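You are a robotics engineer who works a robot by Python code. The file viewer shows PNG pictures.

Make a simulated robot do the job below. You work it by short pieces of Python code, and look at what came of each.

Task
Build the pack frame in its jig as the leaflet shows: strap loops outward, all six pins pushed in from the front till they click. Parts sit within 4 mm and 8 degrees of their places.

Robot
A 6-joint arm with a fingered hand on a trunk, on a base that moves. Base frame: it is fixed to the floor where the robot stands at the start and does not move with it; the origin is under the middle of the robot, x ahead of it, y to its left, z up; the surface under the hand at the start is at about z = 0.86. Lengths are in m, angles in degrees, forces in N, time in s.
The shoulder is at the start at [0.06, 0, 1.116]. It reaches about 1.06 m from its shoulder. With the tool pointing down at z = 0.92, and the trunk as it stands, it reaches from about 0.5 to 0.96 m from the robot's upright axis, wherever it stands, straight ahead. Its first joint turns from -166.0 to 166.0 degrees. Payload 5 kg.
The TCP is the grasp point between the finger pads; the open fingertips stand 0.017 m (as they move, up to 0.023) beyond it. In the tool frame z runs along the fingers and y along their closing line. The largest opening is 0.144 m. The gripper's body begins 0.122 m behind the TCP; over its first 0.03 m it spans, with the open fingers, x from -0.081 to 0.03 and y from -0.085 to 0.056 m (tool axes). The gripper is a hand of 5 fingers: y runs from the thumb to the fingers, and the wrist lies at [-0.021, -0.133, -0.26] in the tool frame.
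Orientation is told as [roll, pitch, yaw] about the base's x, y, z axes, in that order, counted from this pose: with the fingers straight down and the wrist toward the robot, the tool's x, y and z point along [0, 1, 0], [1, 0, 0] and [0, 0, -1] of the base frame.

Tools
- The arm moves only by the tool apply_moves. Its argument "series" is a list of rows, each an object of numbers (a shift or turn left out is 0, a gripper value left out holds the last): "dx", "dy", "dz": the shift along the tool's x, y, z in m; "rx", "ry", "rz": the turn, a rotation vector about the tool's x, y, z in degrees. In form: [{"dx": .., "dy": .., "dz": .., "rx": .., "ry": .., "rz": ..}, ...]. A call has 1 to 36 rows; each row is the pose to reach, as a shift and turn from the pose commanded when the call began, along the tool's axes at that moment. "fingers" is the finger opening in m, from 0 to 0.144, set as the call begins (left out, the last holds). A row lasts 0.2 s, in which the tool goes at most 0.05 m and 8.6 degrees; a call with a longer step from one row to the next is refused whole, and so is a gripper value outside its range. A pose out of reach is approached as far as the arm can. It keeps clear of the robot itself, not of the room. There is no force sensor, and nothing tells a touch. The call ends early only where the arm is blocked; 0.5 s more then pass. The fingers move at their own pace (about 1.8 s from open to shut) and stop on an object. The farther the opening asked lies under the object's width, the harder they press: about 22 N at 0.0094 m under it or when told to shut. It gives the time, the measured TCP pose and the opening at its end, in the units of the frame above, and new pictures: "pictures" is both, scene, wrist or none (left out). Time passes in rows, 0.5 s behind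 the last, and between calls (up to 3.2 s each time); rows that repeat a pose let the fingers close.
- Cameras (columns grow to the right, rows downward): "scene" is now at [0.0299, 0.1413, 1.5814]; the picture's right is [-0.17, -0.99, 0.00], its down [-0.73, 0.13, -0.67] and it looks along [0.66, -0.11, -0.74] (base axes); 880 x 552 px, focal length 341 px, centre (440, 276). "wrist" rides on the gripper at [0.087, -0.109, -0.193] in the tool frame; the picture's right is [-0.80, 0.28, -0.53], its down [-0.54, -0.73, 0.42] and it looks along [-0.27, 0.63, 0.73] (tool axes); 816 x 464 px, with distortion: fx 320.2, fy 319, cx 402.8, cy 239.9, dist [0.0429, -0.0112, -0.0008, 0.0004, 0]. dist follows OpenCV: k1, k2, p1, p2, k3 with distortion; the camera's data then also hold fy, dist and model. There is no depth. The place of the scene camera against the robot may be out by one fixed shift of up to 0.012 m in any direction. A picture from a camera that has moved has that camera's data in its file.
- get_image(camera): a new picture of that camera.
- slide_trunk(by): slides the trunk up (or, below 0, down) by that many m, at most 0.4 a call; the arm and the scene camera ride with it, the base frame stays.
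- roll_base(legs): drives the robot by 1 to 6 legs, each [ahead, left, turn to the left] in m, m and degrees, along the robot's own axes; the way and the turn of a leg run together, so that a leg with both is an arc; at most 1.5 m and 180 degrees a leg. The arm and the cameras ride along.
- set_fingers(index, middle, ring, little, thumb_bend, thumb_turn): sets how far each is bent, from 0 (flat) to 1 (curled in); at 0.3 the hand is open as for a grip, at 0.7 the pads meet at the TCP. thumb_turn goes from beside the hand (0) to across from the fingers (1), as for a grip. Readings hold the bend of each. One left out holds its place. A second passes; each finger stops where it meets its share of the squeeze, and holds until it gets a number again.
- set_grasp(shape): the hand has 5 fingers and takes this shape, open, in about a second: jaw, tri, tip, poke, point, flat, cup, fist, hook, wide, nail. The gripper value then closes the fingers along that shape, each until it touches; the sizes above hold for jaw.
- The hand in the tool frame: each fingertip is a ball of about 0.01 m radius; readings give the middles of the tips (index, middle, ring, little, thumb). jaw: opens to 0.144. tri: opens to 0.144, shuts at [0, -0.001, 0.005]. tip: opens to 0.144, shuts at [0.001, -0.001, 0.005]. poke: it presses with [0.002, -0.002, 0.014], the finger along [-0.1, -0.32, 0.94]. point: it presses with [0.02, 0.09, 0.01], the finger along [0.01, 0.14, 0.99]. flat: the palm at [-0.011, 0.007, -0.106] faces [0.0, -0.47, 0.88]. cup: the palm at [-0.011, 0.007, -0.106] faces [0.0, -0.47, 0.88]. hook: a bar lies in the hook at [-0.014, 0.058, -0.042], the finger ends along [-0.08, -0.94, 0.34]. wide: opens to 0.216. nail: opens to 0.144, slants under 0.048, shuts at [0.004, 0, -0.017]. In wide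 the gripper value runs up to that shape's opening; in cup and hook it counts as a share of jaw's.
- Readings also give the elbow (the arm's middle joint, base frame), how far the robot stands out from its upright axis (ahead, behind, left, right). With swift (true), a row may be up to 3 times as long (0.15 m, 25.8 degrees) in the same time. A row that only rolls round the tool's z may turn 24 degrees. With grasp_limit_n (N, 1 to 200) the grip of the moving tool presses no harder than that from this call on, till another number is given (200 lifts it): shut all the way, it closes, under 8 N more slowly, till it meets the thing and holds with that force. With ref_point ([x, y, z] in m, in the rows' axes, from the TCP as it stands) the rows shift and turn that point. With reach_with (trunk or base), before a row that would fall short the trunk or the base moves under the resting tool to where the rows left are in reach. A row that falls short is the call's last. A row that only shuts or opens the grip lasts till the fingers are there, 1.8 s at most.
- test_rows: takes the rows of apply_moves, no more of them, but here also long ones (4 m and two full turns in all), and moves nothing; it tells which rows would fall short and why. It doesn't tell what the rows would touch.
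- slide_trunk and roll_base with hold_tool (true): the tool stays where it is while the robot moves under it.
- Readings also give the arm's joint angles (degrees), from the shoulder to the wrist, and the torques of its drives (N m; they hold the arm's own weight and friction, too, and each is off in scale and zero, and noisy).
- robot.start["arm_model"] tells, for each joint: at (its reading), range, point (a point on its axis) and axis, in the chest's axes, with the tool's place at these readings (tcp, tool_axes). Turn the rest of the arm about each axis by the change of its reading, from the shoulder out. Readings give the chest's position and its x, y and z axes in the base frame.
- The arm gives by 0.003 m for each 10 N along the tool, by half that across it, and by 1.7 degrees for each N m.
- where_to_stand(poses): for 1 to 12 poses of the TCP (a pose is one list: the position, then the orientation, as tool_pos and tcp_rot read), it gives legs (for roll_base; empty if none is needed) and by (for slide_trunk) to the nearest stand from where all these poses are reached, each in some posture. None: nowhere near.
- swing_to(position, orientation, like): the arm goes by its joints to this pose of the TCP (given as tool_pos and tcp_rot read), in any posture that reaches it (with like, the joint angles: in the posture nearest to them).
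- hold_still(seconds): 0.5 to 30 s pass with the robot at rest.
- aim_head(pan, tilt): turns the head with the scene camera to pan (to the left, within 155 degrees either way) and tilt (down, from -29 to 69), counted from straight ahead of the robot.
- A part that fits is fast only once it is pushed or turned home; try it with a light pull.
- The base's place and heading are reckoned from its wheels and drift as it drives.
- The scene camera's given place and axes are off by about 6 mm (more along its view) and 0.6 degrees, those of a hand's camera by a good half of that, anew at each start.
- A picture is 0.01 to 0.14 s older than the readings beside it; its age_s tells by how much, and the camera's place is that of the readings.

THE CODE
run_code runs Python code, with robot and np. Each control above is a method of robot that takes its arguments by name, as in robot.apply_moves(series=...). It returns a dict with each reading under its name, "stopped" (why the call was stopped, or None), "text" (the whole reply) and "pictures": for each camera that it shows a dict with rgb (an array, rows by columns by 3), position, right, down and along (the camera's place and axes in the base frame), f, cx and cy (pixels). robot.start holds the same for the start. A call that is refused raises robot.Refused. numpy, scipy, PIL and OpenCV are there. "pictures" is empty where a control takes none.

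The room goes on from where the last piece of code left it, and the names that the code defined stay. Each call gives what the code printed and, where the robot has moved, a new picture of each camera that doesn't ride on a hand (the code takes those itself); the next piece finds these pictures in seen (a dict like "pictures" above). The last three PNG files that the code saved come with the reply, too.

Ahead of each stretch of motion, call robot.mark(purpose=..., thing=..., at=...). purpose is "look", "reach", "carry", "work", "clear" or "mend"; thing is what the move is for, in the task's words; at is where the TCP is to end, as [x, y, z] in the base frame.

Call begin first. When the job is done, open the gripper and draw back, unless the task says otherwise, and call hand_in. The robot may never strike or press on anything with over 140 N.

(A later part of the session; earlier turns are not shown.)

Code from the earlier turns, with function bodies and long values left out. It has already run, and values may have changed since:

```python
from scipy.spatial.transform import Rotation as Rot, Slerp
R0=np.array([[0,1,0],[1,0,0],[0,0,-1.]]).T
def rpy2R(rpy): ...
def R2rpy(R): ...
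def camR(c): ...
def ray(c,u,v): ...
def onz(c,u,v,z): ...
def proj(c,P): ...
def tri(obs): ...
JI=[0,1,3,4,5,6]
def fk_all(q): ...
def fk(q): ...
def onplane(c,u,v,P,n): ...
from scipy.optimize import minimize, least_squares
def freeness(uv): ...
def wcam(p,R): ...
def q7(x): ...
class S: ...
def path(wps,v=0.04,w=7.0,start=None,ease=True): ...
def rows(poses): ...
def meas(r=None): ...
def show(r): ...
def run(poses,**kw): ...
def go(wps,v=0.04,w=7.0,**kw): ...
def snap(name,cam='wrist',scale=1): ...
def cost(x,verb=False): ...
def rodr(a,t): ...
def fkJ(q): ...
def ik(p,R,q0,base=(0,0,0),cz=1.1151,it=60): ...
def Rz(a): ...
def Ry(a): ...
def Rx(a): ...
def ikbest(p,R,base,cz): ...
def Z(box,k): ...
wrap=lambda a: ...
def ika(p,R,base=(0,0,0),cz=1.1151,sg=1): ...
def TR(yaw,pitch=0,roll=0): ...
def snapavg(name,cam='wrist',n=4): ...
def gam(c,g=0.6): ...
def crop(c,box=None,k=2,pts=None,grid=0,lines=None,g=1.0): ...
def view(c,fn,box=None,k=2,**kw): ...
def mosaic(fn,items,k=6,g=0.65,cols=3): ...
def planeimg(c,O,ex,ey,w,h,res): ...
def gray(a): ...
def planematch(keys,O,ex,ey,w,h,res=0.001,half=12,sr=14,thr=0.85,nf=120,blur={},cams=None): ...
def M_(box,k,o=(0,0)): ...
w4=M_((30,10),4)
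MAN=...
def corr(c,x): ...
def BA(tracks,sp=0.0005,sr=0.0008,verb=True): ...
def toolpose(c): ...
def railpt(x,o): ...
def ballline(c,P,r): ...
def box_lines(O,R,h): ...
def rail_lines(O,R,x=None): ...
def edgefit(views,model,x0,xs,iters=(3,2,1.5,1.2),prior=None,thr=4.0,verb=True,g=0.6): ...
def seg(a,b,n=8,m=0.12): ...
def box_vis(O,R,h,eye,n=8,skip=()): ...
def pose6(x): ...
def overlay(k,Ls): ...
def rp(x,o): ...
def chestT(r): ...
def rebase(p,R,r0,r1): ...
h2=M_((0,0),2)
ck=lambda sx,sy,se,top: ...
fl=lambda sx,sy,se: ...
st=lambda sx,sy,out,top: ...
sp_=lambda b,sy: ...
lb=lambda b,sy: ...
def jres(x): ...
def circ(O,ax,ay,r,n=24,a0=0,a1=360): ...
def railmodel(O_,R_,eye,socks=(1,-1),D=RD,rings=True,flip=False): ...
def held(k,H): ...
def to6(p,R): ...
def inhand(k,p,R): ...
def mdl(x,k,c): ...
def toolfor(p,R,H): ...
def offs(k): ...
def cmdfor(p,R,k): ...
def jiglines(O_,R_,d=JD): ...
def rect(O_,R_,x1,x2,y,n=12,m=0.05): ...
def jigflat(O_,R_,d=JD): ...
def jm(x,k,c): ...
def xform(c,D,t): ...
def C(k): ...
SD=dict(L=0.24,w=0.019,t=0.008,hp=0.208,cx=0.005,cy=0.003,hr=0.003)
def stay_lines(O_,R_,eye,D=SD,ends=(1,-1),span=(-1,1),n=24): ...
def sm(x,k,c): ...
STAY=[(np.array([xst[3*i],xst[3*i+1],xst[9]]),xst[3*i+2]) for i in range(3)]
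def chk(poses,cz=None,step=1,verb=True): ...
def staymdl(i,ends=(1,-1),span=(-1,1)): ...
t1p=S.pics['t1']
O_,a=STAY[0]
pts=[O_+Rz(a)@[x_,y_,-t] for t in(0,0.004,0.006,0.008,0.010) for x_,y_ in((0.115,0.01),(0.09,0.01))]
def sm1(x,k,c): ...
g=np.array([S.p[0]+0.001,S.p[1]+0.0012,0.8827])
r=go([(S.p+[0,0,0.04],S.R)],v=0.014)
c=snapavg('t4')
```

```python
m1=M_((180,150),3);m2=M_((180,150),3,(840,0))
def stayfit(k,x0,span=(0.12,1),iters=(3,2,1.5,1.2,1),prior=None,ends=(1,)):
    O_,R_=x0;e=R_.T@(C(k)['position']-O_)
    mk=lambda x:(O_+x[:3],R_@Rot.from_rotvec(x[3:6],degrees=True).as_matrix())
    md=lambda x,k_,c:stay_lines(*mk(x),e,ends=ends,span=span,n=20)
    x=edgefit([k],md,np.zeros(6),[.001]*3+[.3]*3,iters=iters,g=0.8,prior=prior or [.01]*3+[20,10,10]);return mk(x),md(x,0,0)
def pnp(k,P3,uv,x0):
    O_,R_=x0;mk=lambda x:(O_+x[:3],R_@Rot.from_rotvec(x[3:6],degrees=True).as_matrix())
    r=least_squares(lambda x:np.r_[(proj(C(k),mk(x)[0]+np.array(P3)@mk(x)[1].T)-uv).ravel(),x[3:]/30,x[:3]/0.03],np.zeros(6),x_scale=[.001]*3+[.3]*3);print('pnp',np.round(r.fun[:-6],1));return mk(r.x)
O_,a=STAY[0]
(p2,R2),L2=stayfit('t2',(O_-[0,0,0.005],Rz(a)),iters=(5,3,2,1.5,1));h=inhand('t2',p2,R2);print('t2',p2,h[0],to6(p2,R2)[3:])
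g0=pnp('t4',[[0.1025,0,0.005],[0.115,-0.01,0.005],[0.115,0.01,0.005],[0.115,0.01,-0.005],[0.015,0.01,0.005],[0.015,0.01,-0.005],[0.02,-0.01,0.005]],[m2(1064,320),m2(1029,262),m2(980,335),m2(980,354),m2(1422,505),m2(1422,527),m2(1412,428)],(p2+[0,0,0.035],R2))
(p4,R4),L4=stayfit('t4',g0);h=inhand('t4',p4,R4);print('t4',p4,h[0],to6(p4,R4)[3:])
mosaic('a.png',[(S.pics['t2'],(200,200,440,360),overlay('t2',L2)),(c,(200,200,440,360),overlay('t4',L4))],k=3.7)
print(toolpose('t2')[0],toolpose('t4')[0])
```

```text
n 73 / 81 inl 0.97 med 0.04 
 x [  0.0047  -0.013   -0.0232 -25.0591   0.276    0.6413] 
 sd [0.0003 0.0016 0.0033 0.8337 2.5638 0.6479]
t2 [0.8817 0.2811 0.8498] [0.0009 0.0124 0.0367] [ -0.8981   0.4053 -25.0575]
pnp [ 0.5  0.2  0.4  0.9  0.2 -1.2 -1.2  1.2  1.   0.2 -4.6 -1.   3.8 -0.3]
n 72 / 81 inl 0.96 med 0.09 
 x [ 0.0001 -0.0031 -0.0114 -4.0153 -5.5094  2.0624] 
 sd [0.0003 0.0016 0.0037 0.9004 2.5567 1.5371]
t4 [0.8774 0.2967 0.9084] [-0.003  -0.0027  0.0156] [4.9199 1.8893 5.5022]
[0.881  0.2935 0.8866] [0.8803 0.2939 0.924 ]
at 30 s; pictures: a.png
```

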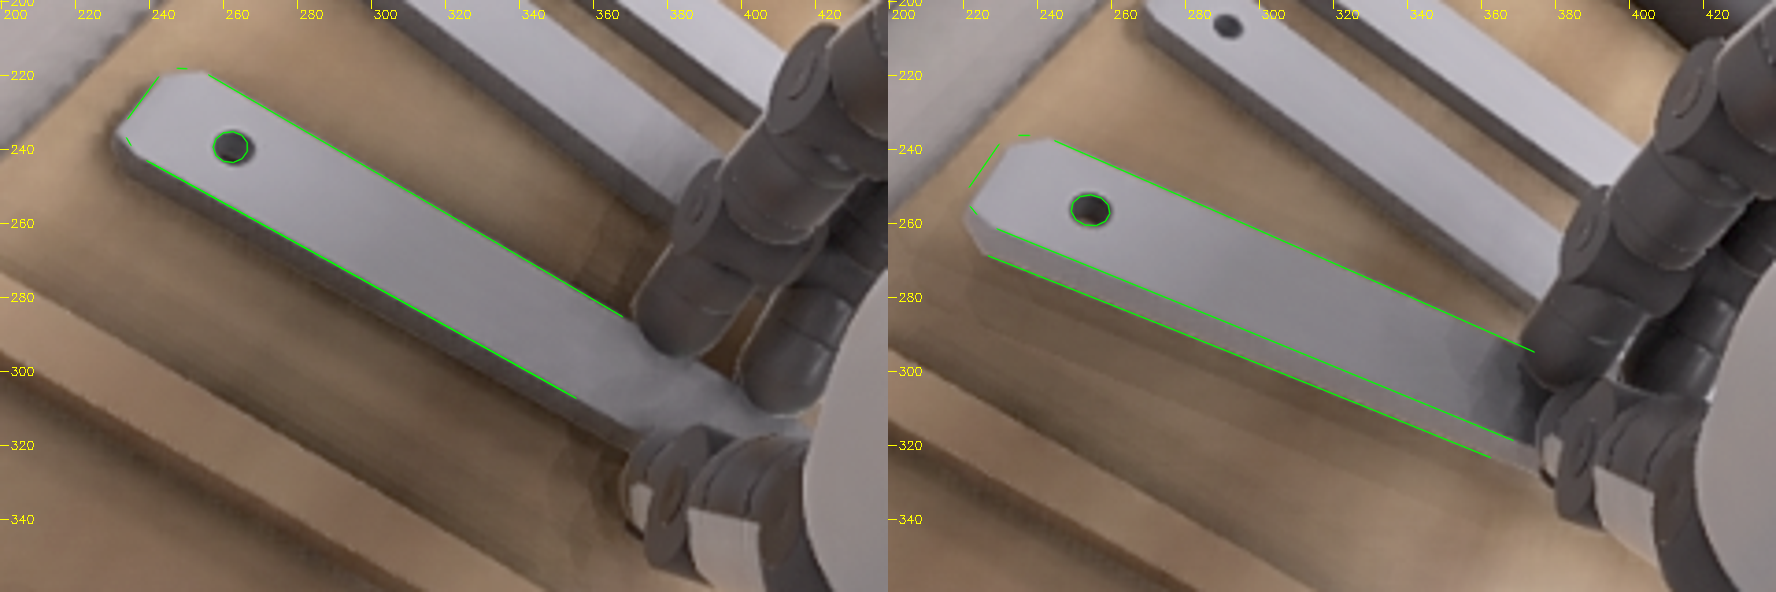

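```python
def sm23(x,k,c):
    Ls=[]
    for i,sp in((1,(0.35,1)),(2,(0.35,1))):
        O_,a=STAY[i];Ls+=stay_lines(O_+[x[0],x[1],x[2]-0.005],Rz(a),Rz(a).T@(c['position']-O_),ends=(1,),span=sp,n=14)
    return Ls
for k in('t1','t2','t4'):
    x=edgefit([k],sm23,[0,-0.001,0],[.001]*3,iters=(3,2,1.2,1.0),g=0.8);print(k,'tool',toolpose(k)[0],'cmd',S.pics[k]['cp'])
# stay 1 in t2, flat on the tray
O_,a=STAY[0];e=Rz(a).T@(C('t2')['position']-O_)
md=lambda x,k,c:stay_lines(O_+[x[0],x[1],-0.005],Rz(a+x[2]),e,ends=(1,),span=(0.15,1))
x=edgefit(['t2'],md,[0,-0.001,0],[.001,.001,.3],iters=(4,2,1.2,1),g=0.8);h=inhand('t2',O_+[x[0],x[1],0],Rz(a));print('top of stay in tool',h[0])
ft=np.array(S.pics['t2']['rd']['fingertips']);tp_,tR_=toolpose('t2')
L=[ballline(C('t2'),tp_+tR_@f,r_) for f,r_ in zip(ft[[0,1,4]],(.0095,.0095,.012))]
ft=np.array(S.pics['t4']['rd']['fingertips']);tp_,tR_=toolpose('t4')
L_=[ballline(C('t4'),tp_+tR_@f,r_) for f,r_ in zip(ft[[0,1,4]],(.0095,.0095,.012))]
mosaic('a.png',[(S.pics['t2'],(340,260,440,360),dict(lines=L+overlay('t2',md(x,0,0))['lines'])),(c,(340,260,440,360),dict(lines=L_))],k=8,g=0.5)
```

```text
n 113 / 126 inl 0.98 med 0.09 
 x [-0.0001 -0.0017 -0.0004] 
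 sd [0.0002 0.0007 0.001 ]
t1 tool [0.8758 0.294  0.9335] cmd [0.877  0.2941 0.933 ]
n 107 / 126 inl 0.93 med 0.1 
 x [ 0.0002 -0.0012  0.0009] 
 sd [0.0002 0.0007 0.0008]
t2 tool [0.881  0.2935 0.8866] cmd [0.878  0.2953 0.8827]
n 108 / 126 inl 0.93 med 0.1 
 x [ 0.0002 -0.0018  0.0004] 
 sd [0.0003 0.0008 0.001 ]
t4 tool [0.8803 0.2939 0.924 ] cmd [0.878  0.2953 0.9227]
n 45 / 93 inl 0.76 med 0.1 
 x [ 0.0007 -0.0034  0.6887] 
 sd [0.0002 0.0003 0.1985]
top of stay in tool [-0.0033  0.0028  0.0086]
at 30 s; pictures: a.png
```

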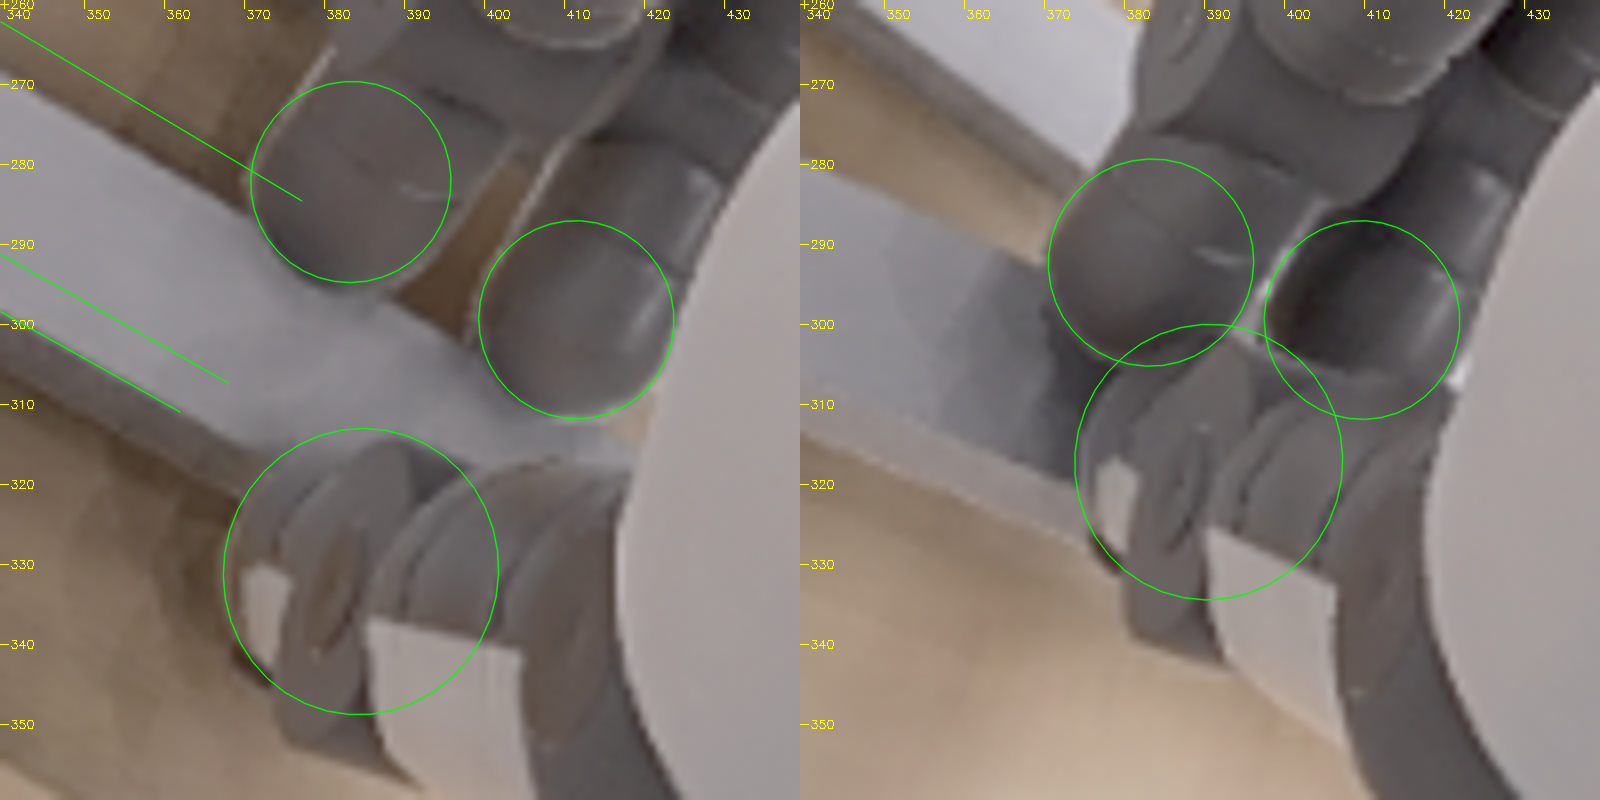

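```python
robot.mark(purpose='mend',thing='stay',at=[0.878,0.298,0.889])
r=go([(np.array([0.878,0.2975,0.8885]),Rz(-3.5)@S.R)],v=0.012);print(r['fingertips'])
c=snapavg('t5')
run([(S.p,S.R)],fingers=0.028)
go([(S.p+[0,0,0.07],S.R)],v=0.025)
r=robot.set_grasp(shape='nail');S.last=r;print(r['fingertips'],r['opening'],r['bend'])
c=snapavg('t6')
mosaic('a.png',[(S.pics['t5'],(180,150,480,420)),(c,(180,150,480,420))],k=3)
```

```text
t 31.2 stop None pos [0.8793 0.2953 0.8927] rpy [-0.2, -0.1, -94.9] err mm [ 1.3 -2.2  4.2] deg [-0.08  0.21  0.06] open 0.0076 q [14.4, 54.3, 0.0, 60.5, -62.7, 76.8, 77.2] tq [-0.98, -38.67, -0.1, -15.91, -2.55, -0.05, -0.13]
[[0.0109, 0.0071, 0.004], [-0.012, 0.0144, 0.0051], [-0.036, -0.007, -0.0917], [-0.0516, -0.0068, -0.1], [-0.0005, -0.0081, 0.0024]]
t 32.5 stop None pos [0.8793 0.2952 0.8929] rpy [-0.3, -0.1, -94.9] err mm [ 1.3 -2.3  4.4] deg [-0.07  0.31  0.06] open 0.0279 q [14.4, 54.4, 0.0, 60.3, -62.8, 77.0, 77.0] tq [-1.5, -37.97, -0.19, -16.69, -2.58, -0.05, -0.33]
t 33.8 stop None pos [0.879  0.2963 0.9607] rpy [-0.3, -0.1, -94.9] err mm [ 1.  -1.2  2.2] deg [-0.07  0.31  0.06] open 0.0279 q [14.3, 49.8, 0.0, 58.6, -63.3, 83.1, 70.4] tq [-1.01, -37.36, -0.61, -17.8, -2.65, -0.27, -0.22]
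[[0.001, 0.0793, 0.004], [-0.0132, -0.0065, -0.063], [-0.0347, -0.0105, -0.0786], [-0.0505, -0.0117, -0.0875], [0.0, -0.0805, 0.0031]] 0.1287 [0.31, 0.91, 0.95, 0.96, 0.34, 0.98]
at 35 s; pictures: scene, a.png
```

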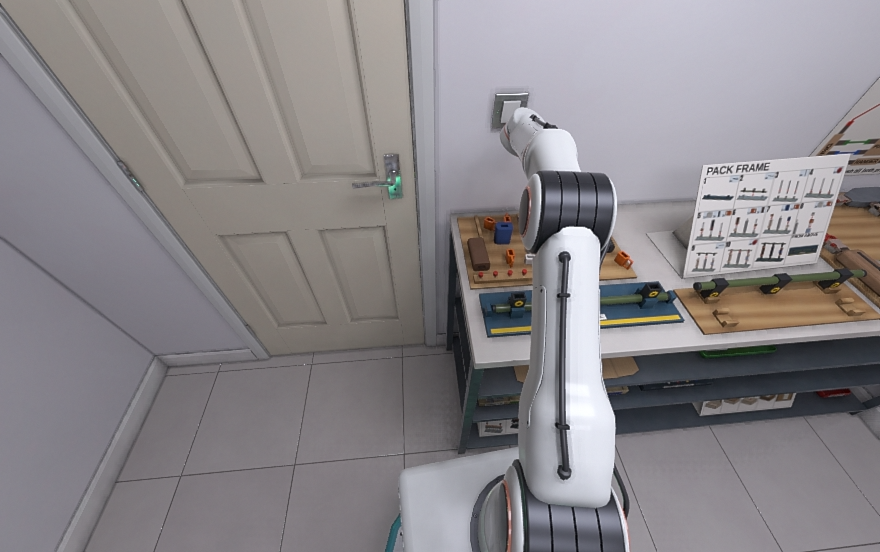

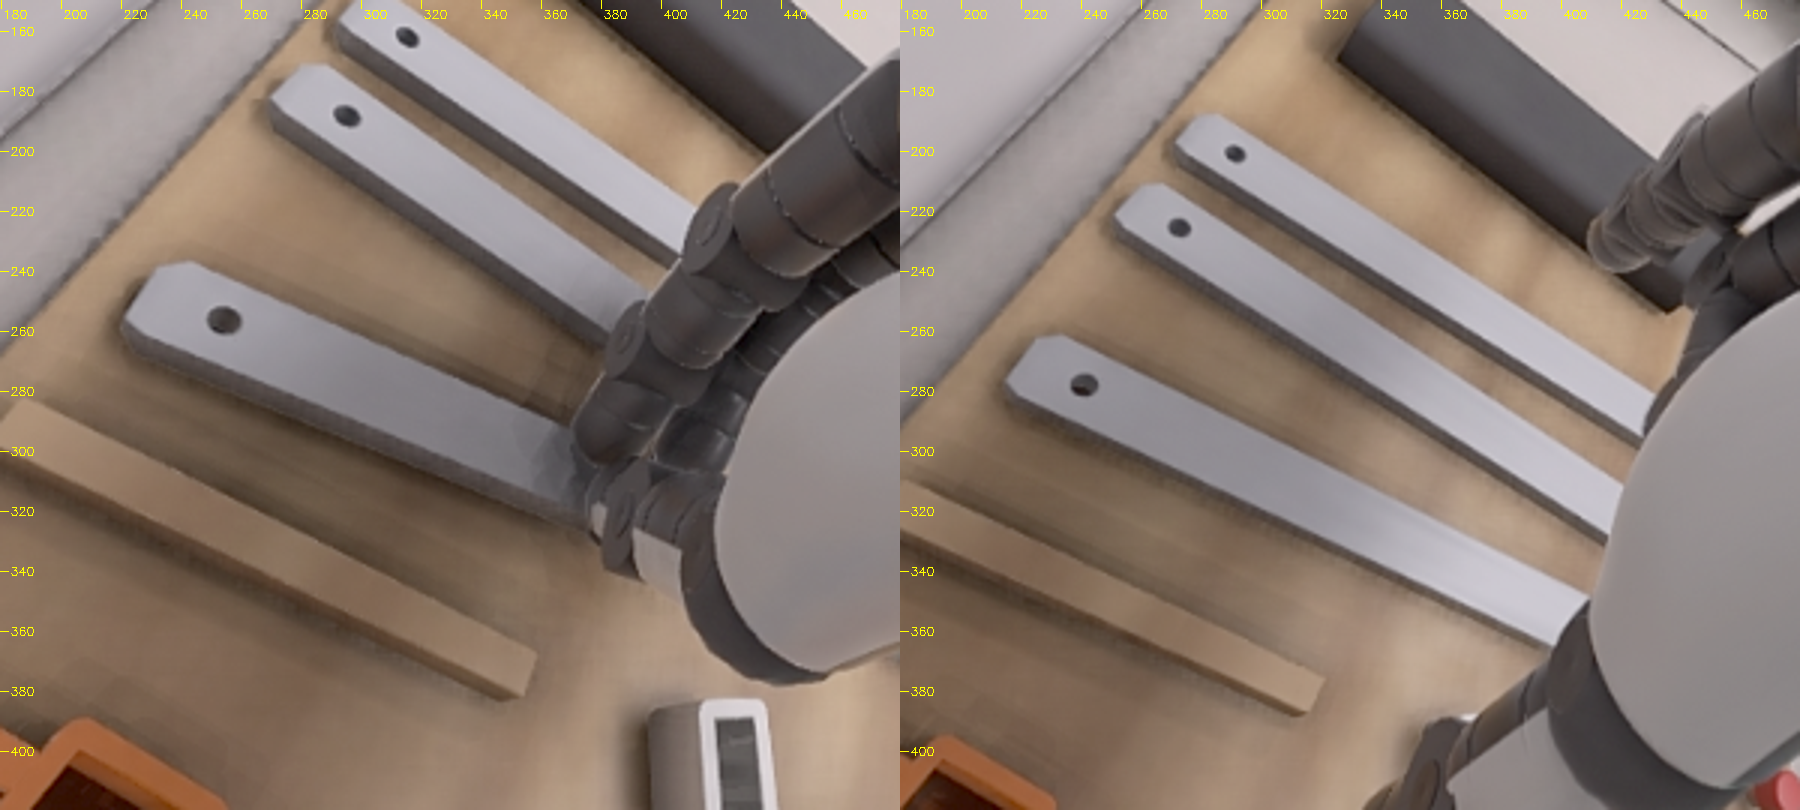

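```python
def fkb(rd):
    p,R,_,_=fkJ(np.array(rd['joint angles']));A_=np.array(rd['chest axes']).T;return np.array(rd['chest position'])+A_@p,A_@R
for k,c in S.pics.items():
    if 'rd' in c and 'dist' in c:
        rd=c['rd'];print('%5s'%k,'cam',np.round((toolpose(k)[0]-c['cp'])*1e3,1),'read',np.round((c['tp']-c['cp'])*1e3,1),'fk',np.round((fkb(rd)[0]-c['cp'])*1e3,1),'rot',np.round(Rot.from_matrix(toolpose(k)[1]@c['cR'].T).as_rotvec(degrees=True),2),rd['chest position'],rd['chest axes'][2])
```

```text
leaf cam [-4.   0.7  2.5] read [-2.2  1.   1.6] fk [-2.1  0.4  2.5] rot [-0.01  0.13  0.06] [0.001, 0.0001, 1.1151] [0.0006, 0.0004, 1.0]
   r1 cam [-1.  -0.4  1.1] read [ 0.2 -1.2  1. ] fk [ 0.2 -0.8  0.8] rot [ 0.09 -0.04  0.1 ] [0.0014, 0.0004, 1.1158] [0.0005, -0.0001, 1.0]
   r2 cam [-2.3 -1.   0.6] read [-0.9 -2.3  1. ] fk [-0.1 -2.5  1.7] rot [ 0.13 -0.04 -0.12] [0.0017, 0.0002, 1.1157] [0.0008, -0.0002, 1.0]
   r3 cam [-0.2 -1.1  1.7] read [-0.2 -0.8  0.9] fk [ 0.7 -1.2  2.3] rot [ 0.02  0.04 -0.05] [0.0015, 0.0002, 1.1157] [0.0006, -0.0003, 1.0]
   j1 cam [0.5 0.1 2.3] read [ 0.5 -0.5  2. ] fk [ 0.2 -1.2  1.5] rot [-0.01  0.03 -0.07] [0.1307, 0.599, 1.1156] [0.0005, -0.0005, 1.0]
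   j2 cam [2.4 0.4 1.4] read [ 3.  -2.1  1.5] fk [ 2.8 -1.2  1.9] rot [-0.    0.21  0.01] [0.1309, 0.5991, 1.1157] [0.0006, -0.0005, 1.0]
   j3 cam [ 2.5 -2.5  2.7] read [ 3.6 -1.8  3.2] fk [ 1.7 -2.2  2.8] rot [-0.18  0.13 -0.31] [0.1311, 0.5992, 1.1157] [0.0008, -0.0004, 1.0]
   t1 cam [-1.2 -0.2  0.5] read [-0.1  0.7  1.9] fk [ 0.8 -0.8  2.7] rot [ 0.18  0.07 -0.13] [0.1329, 0.5992, 1.1169] [0.0016, -0.0003, 1.0]
   t2 cam [ 3.  -1.9  3.9] read [ 3.2 -3.   2.9] fk [ 3.2 -2.5  4.5] rot [ 0.09 -0.04  0.12] [0.1329, 0.5993, 1.1169] [0.0015, -0.0002, 1.0]
   t3 cam [ 2.3 -1.4  1.3] read [ 2.5 -1.2  1.3] fk [ 2.1 -2.6  3.5] rot [ 0.09 -0.05  0.08] [0.1331, 0.5992, 1.1168] [0.0017, -0.0003, 1.0]
   t4 cam [ 2.3 -1.4  1.3] read [ 2.5 -1.2  1.3] fk [ 2.1 -2.6  3.5] rot [ 0.09 -0.05  0.08] [0.1331, 0.5992, 1.1168] [0.0017, -0.0003, 1.0]
   t5 cam [ 1.3 -2.1  3.3] read [ 1.3 -2.2  4.2] fk [ 2.  -3.5  5.6] rot [-0.06  0.02 -0.  ] [0.1331, 0.5992, 1.1169] [0.0017, -0.0003, 1.0]
   t6 cam [ 0.7 -0.6  1.4] read [ 1.1 -1.2  2.2] fk [ 0.1 -2.   3.6] rot [-0.05  0.15  0.07] [0.1331, 0.5992, 1.1169] [0.0017, -0.0003, 1.0]
at 35 s; pictures: none, as the robot has not moved
```

```python
prev=None
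for k in ['leaf','r1','r2','r3','j1','j2','j3','t1','t2','t3','t5','t6']:
    c=S.pics[k];rd=c['rd'];A_=np.array(rd['chest axes']).T;cp=np.array(rd['chest position'])
    q,e=ik(A_.T@(c['cp']-cp),A_.T@c['cR'],rd['joint angles'],cz=0)
    print('%5s'%k,'err',np.round((np.array(rd['joint angles'])-q)[JI],2),'move',None if prev is None else np.round((q-prev)[JI],1),'tq',np.array(rd['joint torques'])[JI]);prev=q
```

```text
leaf err [-0.04 -0.47  0.13  0.83  0.2  -1.16] move None tq [ -0.87 -19.65 -19.67  -1.06  -1.09   0.01]
   r1 err [ 0.23  0.17 -0.31  0.07  0.55 -0.55] move [ 36.5   3.4   8.8  92.9  11.9 -38.3] tq [ -1.82 -19.02 -17.81   0.69  -0.38  -0.2 ]
   r2 err [ 0.28 -0.08 -0.18 -0.49  0.18  0.36] move [  0.4   9.9   6.   30.9 -11.2 -28.1] tq [ -1.47 -20.25 -13.97   0.31   0.59  -0.4 ]
   r3 err [ 0.05 -0.01 -0.35 -0.47  0.28  0.41] move [  3.8  -8.3  -7.2 -28.6  13.7  21.2] tq [ -1.74 -19.91 -18.2    0.92  -0.13  -0.11]
   j1 err [ 0.05 -0.01 -0.25 -0.45  0.19  0.39] move [-0. -0. -0. -0. -0.  0.] tq [ -1.29 -20.76 -18.11   1.09   0.04  -0.2 ]
   j2 err [-0.28  0.15 -0.57 -0.92 -0.02  1.25] move [ 6.  10.7 -3.6  4.4 -1.8 -8.3] tq [ -1.39 -24.46 -16.34   0.9    0.23  -0.17]
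   j3 err [-0.12 -0.07 -0.45 -1.03 -0.04  1.28] move [ 0.2  3.4  1.6  7.9 -3.7 -7.1] tq [ -0.97 -23.37 -13.48  -0.06  -0.07  -0.41]
   t1 err [ 0.09  0.13 -0.66  0.13  0.57 -0.7 ] move [ -31.    35.   -57.8 -106.    44.4  164.2] tq [ -1.34 -37.12 -16.96  -2.48  -0.35  -0.12]
   t2 err [ 0.19  0.32 -1.3   0.27  0.68 -1.18] move [-0.1  3.6  1.  -0.1 -4.2  5. ] tq [ -1.05 -34.9  -16.16  -2.31   0.07  -0.18]
   t3 err [ 0.2   0.29 -1.06  0.15  0.56 -0.94] move [-0.  -2.9 -0.8  0.1  3.4 -3.9] tq [ -1.43 -37.19 -17.63  -2.63  -0.09  -0.19]
   t5 err [ 0.2   0.21 -1.18 -0.09  0.84 -1.13] move [-0.4  3.8 -1.7 -0.7  0.9  4.2] tq [ -0.98 -38.67 -15.91  -2.55  -0.05  -0.13]
   t6 err [ 0.11  0.1  -0.66 -0.23  0.64 -0.8 ] move [-0.  -4.4 -2.4 -0.5  6.5 -7.1] tq [ -1.09 -37.44 -17.36  -2.62  -0.32  -0.14]
at 35 s; pictures: none, as the robot has not moved
```

```python
def flatstay(k,hole,other,ref=None,span=(0.0,1)):
    c=C(k);a_=onz(c,*hole,0.878);b_=onz(c,*other,0.878);ang=np.degrees(np.arctan2(*(a_-b_)[1::-1]));O_=a_-Rz(ang)@[SD['hp']/2,0,0];e=Rz(ang).T@(c['position']-O_)
    md=lambda x,k_,c_:stay_lines(O_+[x[0],x[1],-0.005],Rz(ang+x[2]),e,ends=(1,),span=span)
    x=edgefit([k],md,[0,0,0],[.001,.001,.3],iters=(2,1.5,1.2,1),g=0.8);return O_+[x[0],x[1],0],ang+x[2],md(x,0,0)
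O1,a1_,L=flatstay('t6',m2(1084+60,385)-[20,0]+[0,0],m2(1560+60,612)-[20,0]) if 0 else flatstay('t6',M_((180,150),3,(900,0))(1084,385),M_((180,150),3,(900,0))(1560,612))
print(O1,a1_);x=edgefit(['t6'],sm23,[0,-0.001,0],[.001]*3,iters=(3,2,1.2,1.0),g=0.8,prior=[1,1,1e-4])
STAY[0]=(O1,a1_)
Rg=Rz(a1_-90)@R0
tgt=O1+[0,0,0.022]-[0.0015,-0.001,0.0015]-Rg@[0.002,0,0]
robot.mark(purpose='reach',thing='stay',at=(O1-[0,0,0.003]).tolist())
r=go([(tgt,Rg)],v=0.014,fingers=0.03);print(r['fingertips'],r['bend'])
c=snapavg('t7');print(toolpose('t7')[0]-O1)
ft=np.array(r['fingertips']);tp_,tR_=toolpose('t7')
Lb=[ballline(C('t7'),tp_+tR_@f,r_) for f,r_ in zip(ft[[0,4]],(.0095,.012))]
mosaic('a.png',[(S.pics['t6'],(200,230,440,400),overlay('t6',L)),(c,(200,200,440,400),dict(lines=Lb+overlay('t7',L)['lines']))],k=3.7)
```

```text
n 82 / 93 inl 0.99 med 0.1 
 x [-0.0001  0.0005 -0.2992] 
 sd [0.0004 0.0002 0.124 ]
[0.878  0.2964 0.878 ] -2.113216190611383
n 113 / 126 inl 0.99 med 0.08 
 x [ 0.0025 -0.0016  0.    ] 
 sd [0.0002 0.0001 0.0001]
t 37.3 stop None pos [0.8734 0.295  0.8997] rpy [-0.2, 0.0, -92.2] err mm [-1.1 -2.5  1.2] deg [ 0.01  0.2  -0.09] open 0.0512 q [14.6, 51.4, 0.0, 64.6, -62.2, 73.5, 76.9] tq [-0.98, -38.53, 0.36, -16.81, -2.64, -0.08, -0.11]
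[[0.0022, 0.0321, -0.0132], [-0.0116, -0.0057, -0.0669], [-0.0347, -0.0105, -0.0786], [-0.0505, -0.0117, -0.0875], [0.0026, -0.0341, -0.0158]] [0.67, 0.93, 0.95, 0.96, 0.48, 1.0]
[-0.0052  0.      0.0204]
at 38 s; pictures: scene, a.png
```

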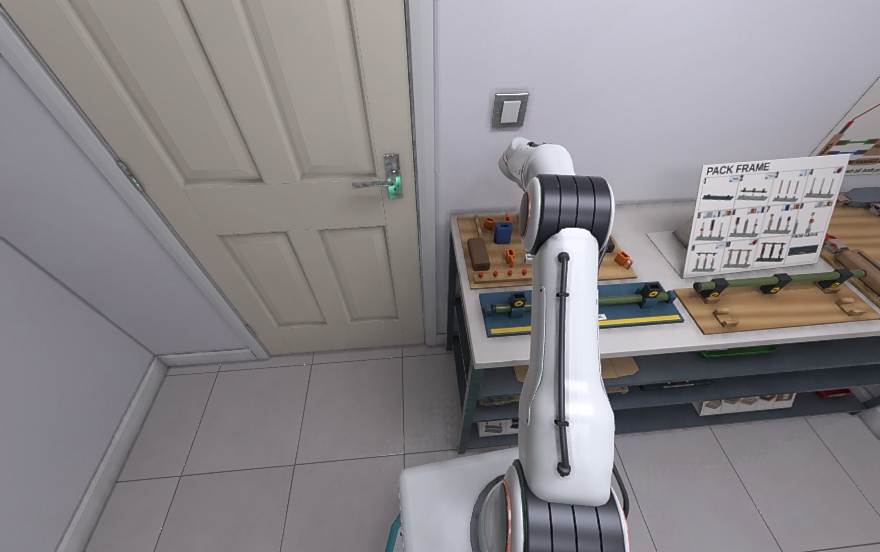

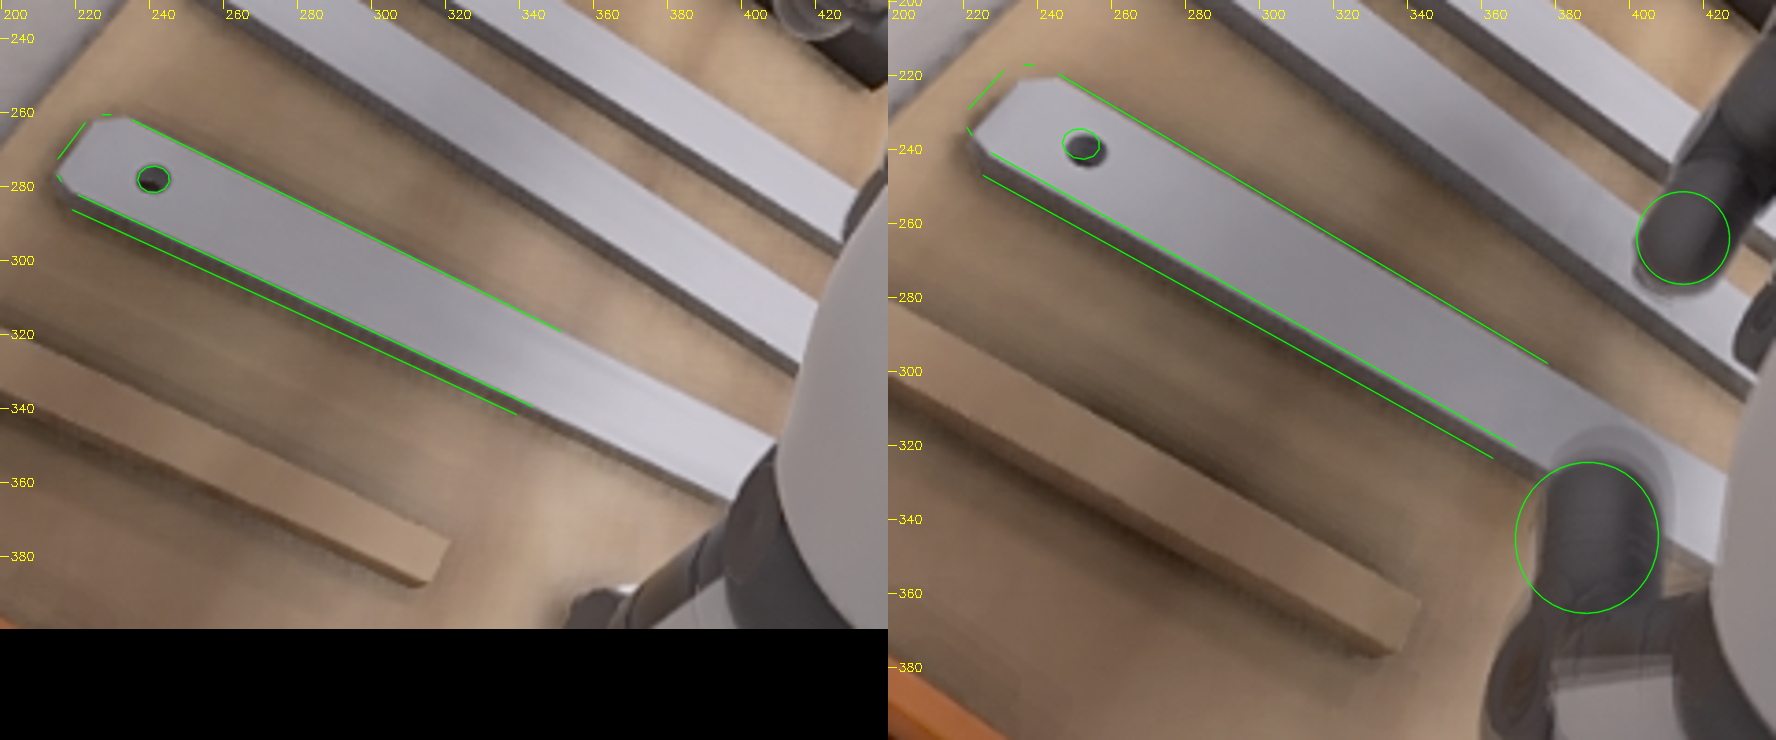

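```python
r=robot.hold_still(seconds=0.5);S.last=r;show(r);print(r['fingertips'],r['bend'])
c=snapavg('t8');print(toolpose('t8')[0]-S.p)
x=edgefit(['t8'],sm23,[0,-0.001,0],[.001]*3,iters=(3,2,1.2,1.0),g=0.8,prior=[1,1,1e-4])
O1,a1_,L=flatstay('t8',M_((200,200),3.7,(888,0))(1085,150),M_((200,200),3.7,(888,0))(1530,420),span=(0.15,1));print(O1,a1_,inhand('t8',O1,Rz(a1_))[0])
ft=np.array(r['fingertips']);tp_,tR_=toolpose('t8')
Lb=[ballline(C('t8'),tp_+tR_@f,r_) for f,r_ in zip(ft[[0,4]],(.0095,.0095))]
mosaic('a.png',[(c,(340,230,460,390),dict(lines=Lb+overlay('t8',L)['lines'])),(c,(340,230,460,390))],k=6,g=0.5)
```

```text
t 38.3 stop None pos [0.8734 0.295  0.8997] rpy [-0.1, 0.0, -92.2] err mm [-1.1 -2.5  1.2] deg [ 0.    0.1  -0.09] open 0.0299 q [14.6, 51.4, 0.0, 64.7, -62.2, 73.5, 76.9] tq [-1.66, -37.3, -0.01, -16.69, -2.56, -0.08, -0.18]
[[0.0028, 0.0265, -0.016], [-0.0126, -0.0055, -0.0671], [-0.0347, -0.0105, -0.0786], [-0.0518, -0.0117, -0.088], [0.0032, -0.0263, -0.0184]] [0.71, 0.93, 0.95, 0.96, 0.48, 1.0]
[-0.0017 -0.0009 -0.    ]
n 115 / 126 inl 0.99 med 0.11 
 x [ 0.001  -0.0012 -0.0007] 
 sd [0.0002 0.0007 0.0009]
n 90 / 93 inl 0.96 med 0.09 
 x [-0.0005 -0.0026  1.3996] 
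 sd [0.0002 0.0002 0.1313]
[0.8765 0.2973 0.878 ] -2.2209787603826117 [ 0.0038 -0.0009  0.0205]
at 38 s; pictures: scene, a.png
```

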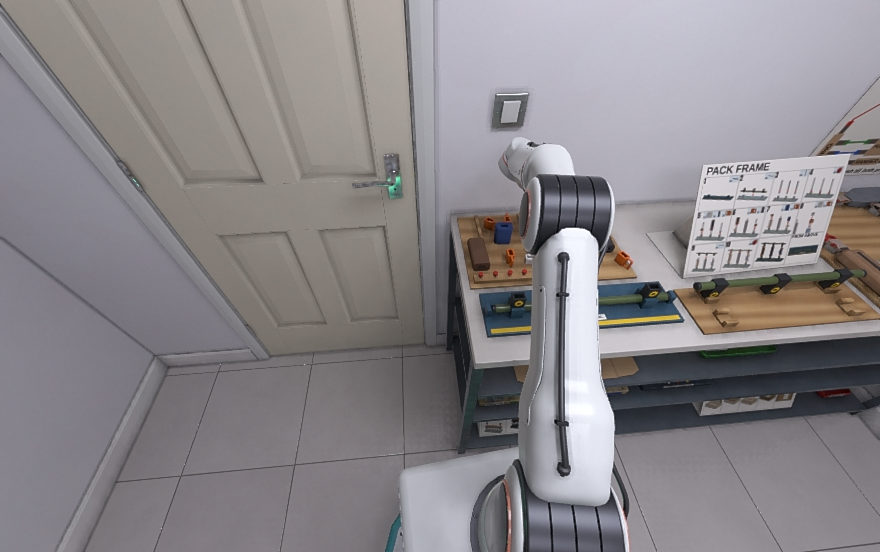

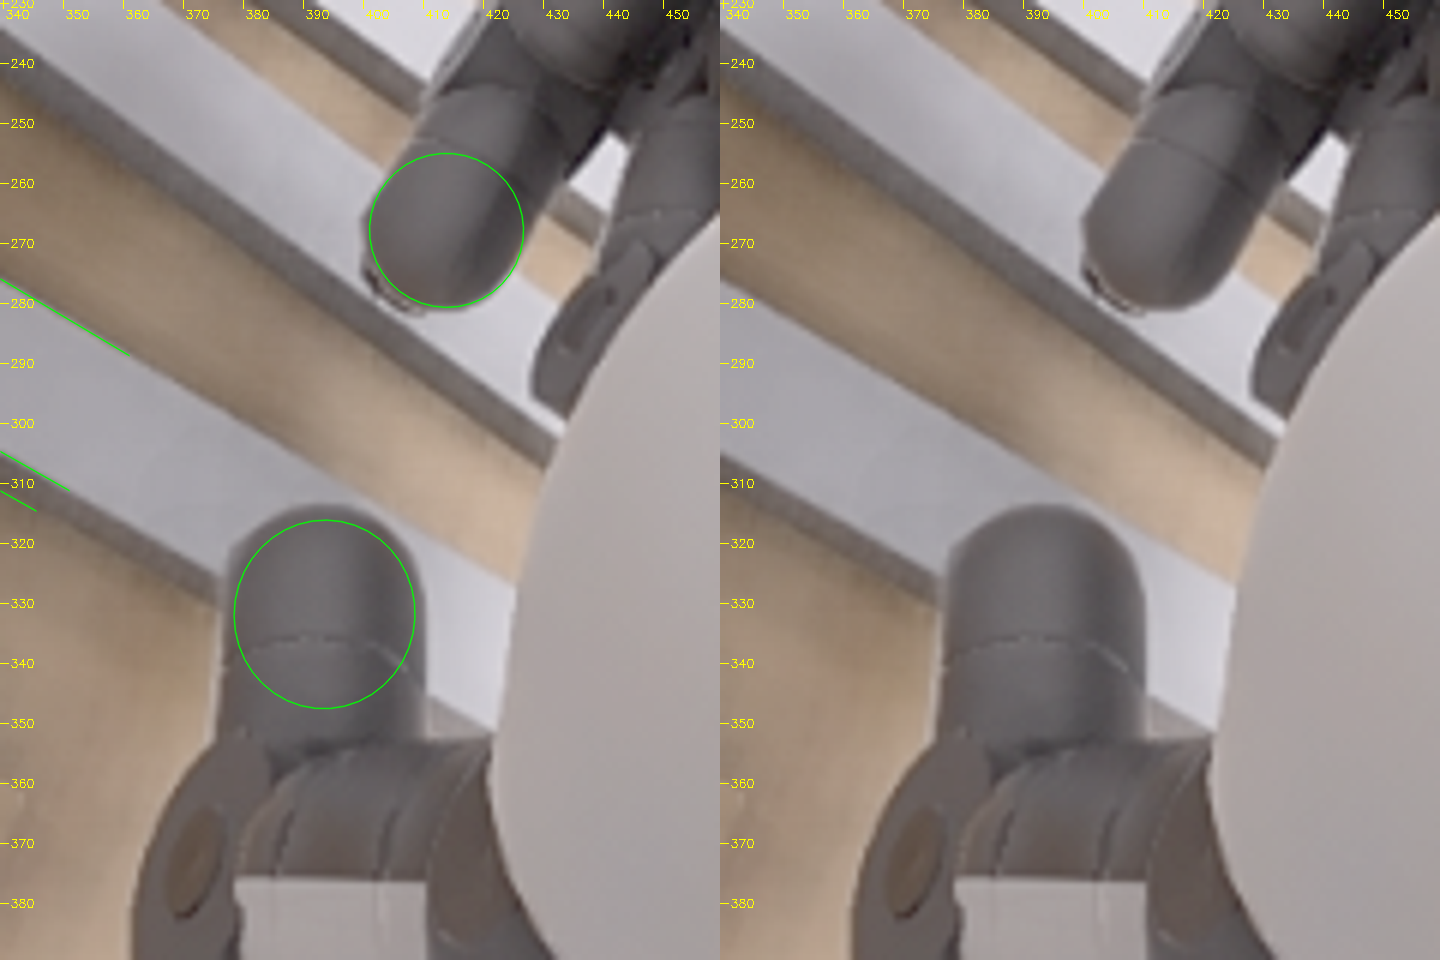

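```python
g=np.array([S.p[0]+0.0005,S.p[1]+0.003,0.862])
r=run([(S.p+(g-S.p)*[min(1,2*f),min(1,2*f),f],S.R) for f in(0.25,0.55,0.8,0.93,1.0)]);print(r['fingertips'])
c=snapavg('t9',n=2);print(toolpose('t9')[0]-S.p)
r=run([(S.p,S.R)],fingers=0.0,grasp_limit_n=5);print(r['fingertips'])
c=snapavg('t10',n=2);print(toolpose('t10')[0]-S.p)
mosaic('a.png',[(S.pics['t9'],(220,190,460,390)),(c,(220,190,460,390))],k=3.7,g=0.6)
```

```text
t 39.5 stop None pos [0.8748 0.3004 0.8665] rpy [-0.1, -0.1, -92.2] err mm [-0.2 -0.1  4.5] deg [-0.1   0.1  -0.09] open 0.0305 q [14.2, 54.1, 0.0, 64.9, -62.6, 71.0, 80.4] tq [-2.0, -34.52, -0.41, -14.79, -2.03, 0.1, -0.16]
[[0.0029, 0.0252, -0.0163], [-0.0126, -0.0055, -0.0671], [-0.0351, -0.0104, -0.0779], [-0.0518, -0.0117, -0.088], [0.004, -0.0267, -0.018]]
[ 0.0006 -0.0007  0.0036]
t 41.2 stop None pos [0.8745 0.3004 0.8664] rpy [-0.1, -0.3, -92.2] err mm [-0.5 -0.1  4.4] deg [-0.3   0.11 -0.09] open 0.0153 q [14.2, 54.1, 0.0, 65.0, -62.7, 71.1, 80.6] tq [-2.19, -35.98, 0.18, -15.11, -1.84, -0.01, -0.21]
[[0.0045, 0.0176, -0.0159], [-0.0121, -0.0057, -0.0749], [-0.0348, -0.0092, -0.0857], [-0.0512, -0.0099, -0.0944], [0.0034, -0.019, -0.0183]]
[ 0.0002 -0.0008  0.0035]
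at 41 s; pictures: scene, a.png
```

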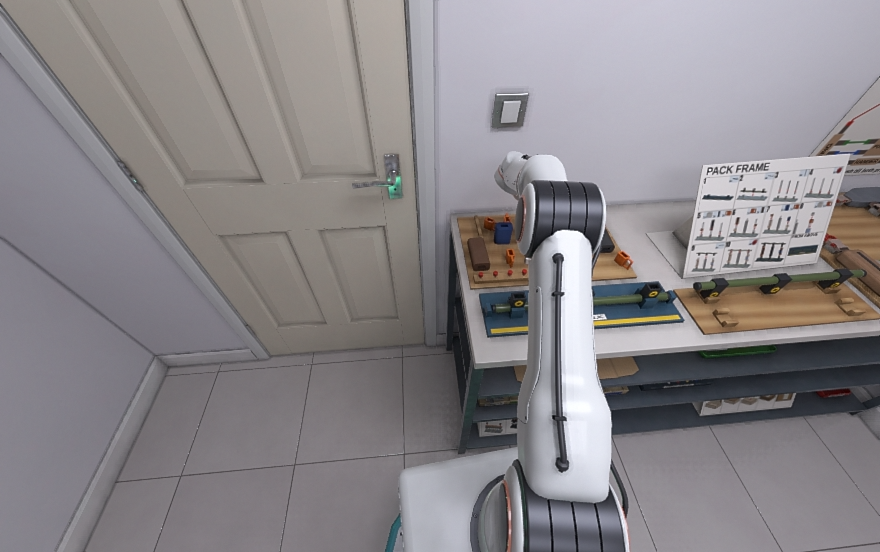

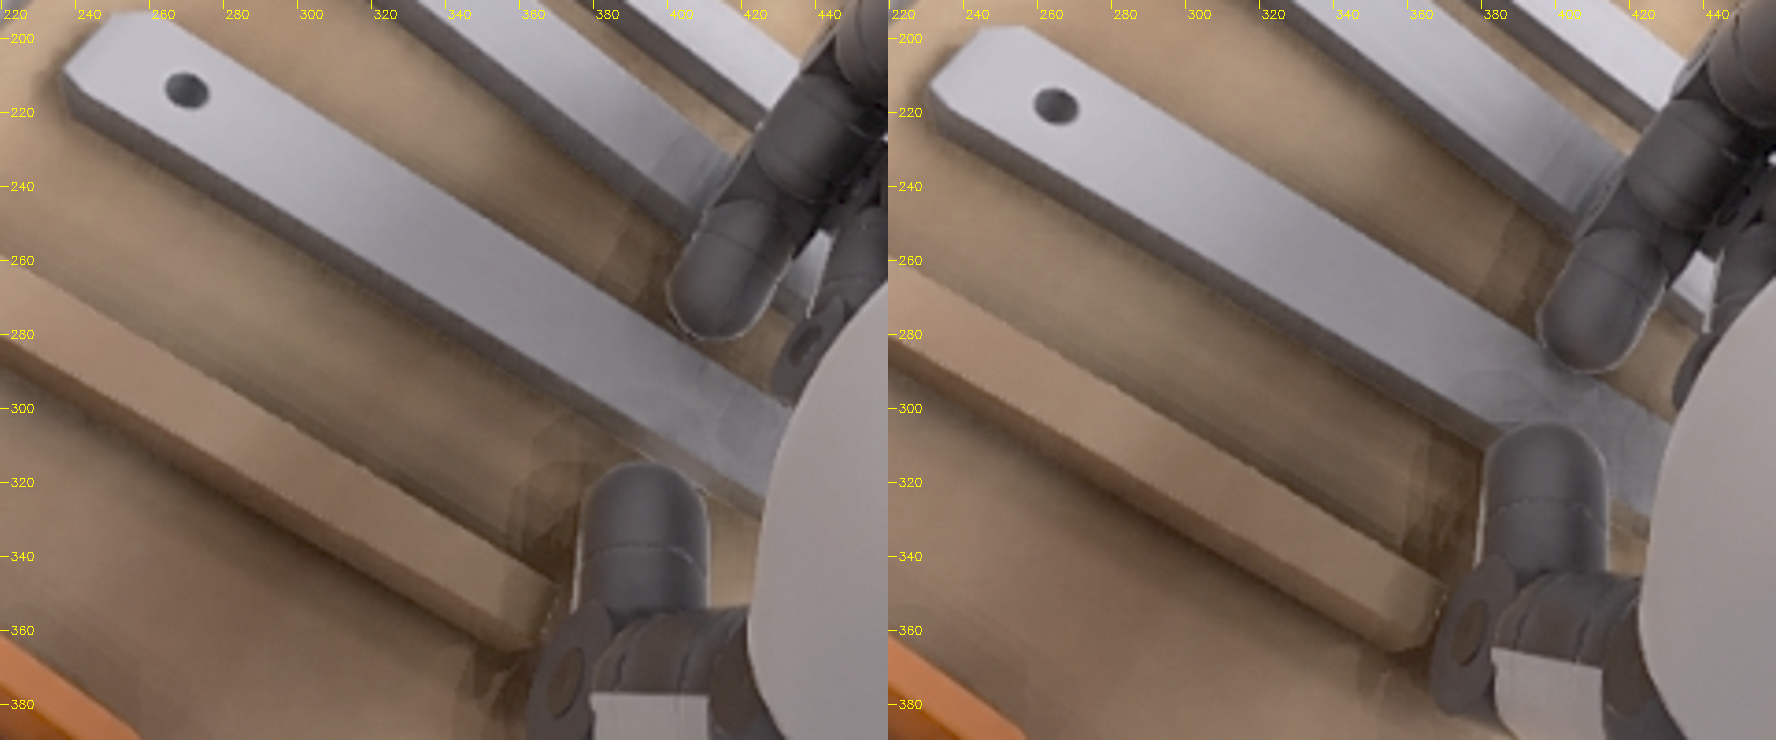

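```python
robot.mark(purpose='carry',thing='stay',at=[0.636,0.466,1.03])
p0=S.p.copy()
r=run([(p0+[0,0,d],S.R) for d in(0.006,0.014,0.022,0.030,0.036)]);print(r['fingertips'])
c=snapavg('t11',n=3);print(toolpose('t11')[0]-S.p)
mosaic('a.png',[(S.pics['t10'],(220,190,460,390)),(c,(220,190,460,390))],k=3.7,g=0.6)
```

```text
t 42.7 stop None pos [0.875  0.2997 0.9009] rpy [-0.1, -0.1, -92.2] err mm [-0.  -0.8  2.9] deg [-0.1   0.1  -0.09] open 0.0127 q [14.3, 51.4, 0.0, 64.5, -62.2, 73.8, 76.9] tq [-1.45, -37.31, -0.09, -17.0, -2.46, -0.03, -0.14]
[[0.0037, 0.0161, -0.016], [-0.0124, -0.0036, -0.0798], [-0.0355, -0.0069, -0.0907], [-0.0524, -0.009, -0.0979], [0.0029, -0.0184, -0.0175]]
[ 0.0007 -0.0006  0.0021]
at 43 s; pictures: scene, a.png
```

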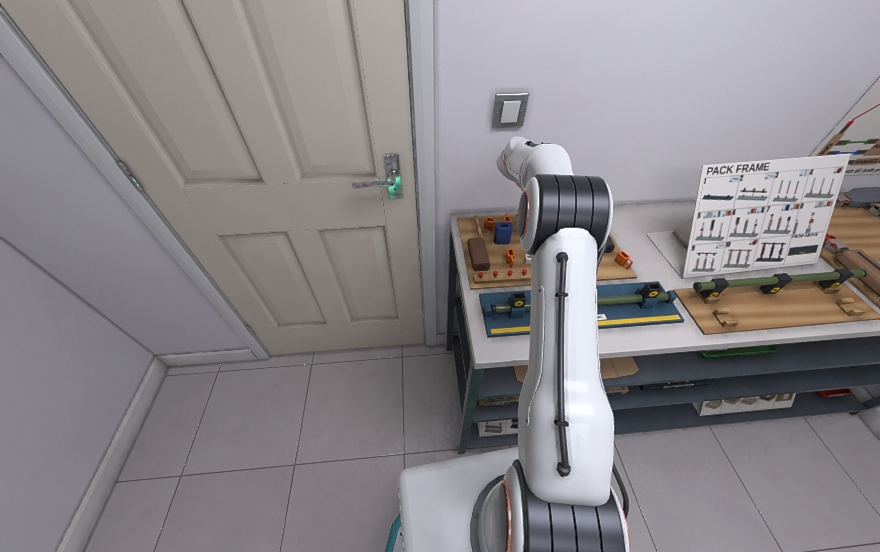

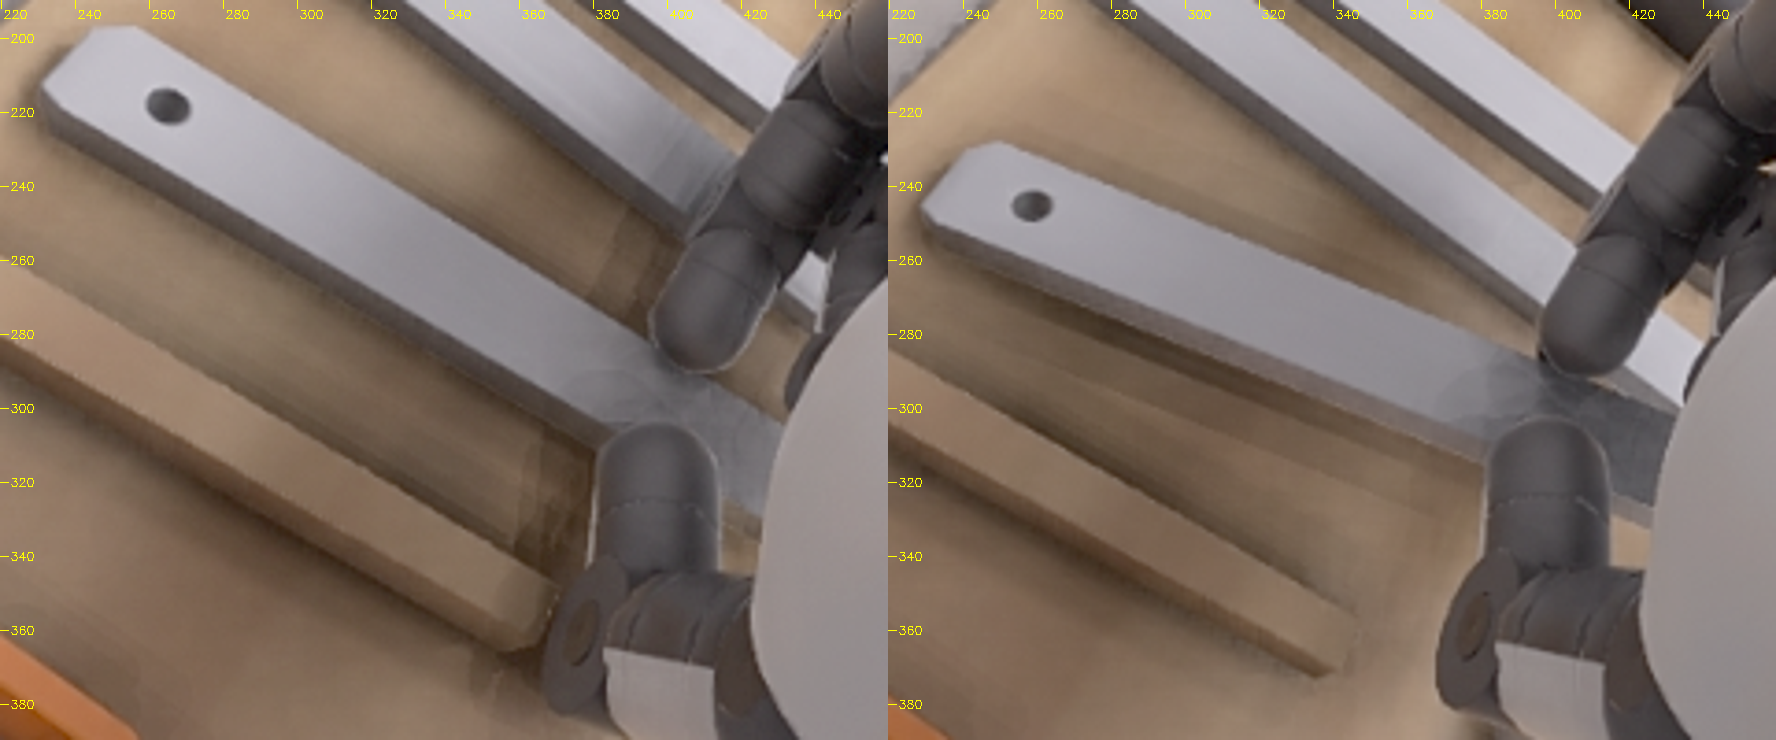

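```python
r=run([(S.p,S.R)],fingers=0.0,grasp_limit_n=14);print(r['fingertips'])
c1_=snapavg('t12',n=2)
p0=S.p.copy()
r=run([(p0+[0,0,d],S.R) for d in(0.005,0.012,0.018,0.022)]);print(r['fingertips'])
c=snapavg('t13',n=3);print(toolpose('t13')[0]-S.p)
mosaic('a.png',[(c1_,(200,200,460,390)),(c,(200,200,460,390))],k=3.4,g=0.6)
```

```text
t 43.4 stop None pos [0.875  0.3001 0.9006] rpy [-0.2, 0.0, -92.1] err mm [-0.  -0.4  2.6] deg [0.01 0.2  0.01] open 0.0097 q [14.2, 51.5, 0.0, 64.4, -62.2, 73.9, 76.9] tq [-1.65, -37.9, -0.24, -16.97, -2.55, 0.06, -0.25]
[[0.0046, 0.0148, -0.0158], [-0.0123, -0.0034, -0.0822], [-0.0349, -0.0071, -0.0909], [-0.0524, -0.007, -0.0993], [0.0031, -0.0166, -0.0182]]
t 44.6 stop None pos [0.875  0.2981 0.9228] rpy [-0.2, 0.0, -92.1] err mm [-0.  -2.4  2.8] deg [0.01 0.2  0.01] open 0.0087 q [14.3, 50.0, 0.0, 63.8, -62.2, 75.7, 74.8] tq [-1.49, -36.44, -0.04, -17.22, -2.57, -0.07, -0.18]
[[0.0041, 0.0152, -0.0147], [-0.0125, -0.003, -0.0838], [-0.0349, -0.0071, -0.0909], [-0.0521, -0.0075, -0.1002], [0.0031, -0.0166, -0.0182]]
[-0.0006 -0.0004  0.0011]
at 45 s; pictures: scene, a.png
```

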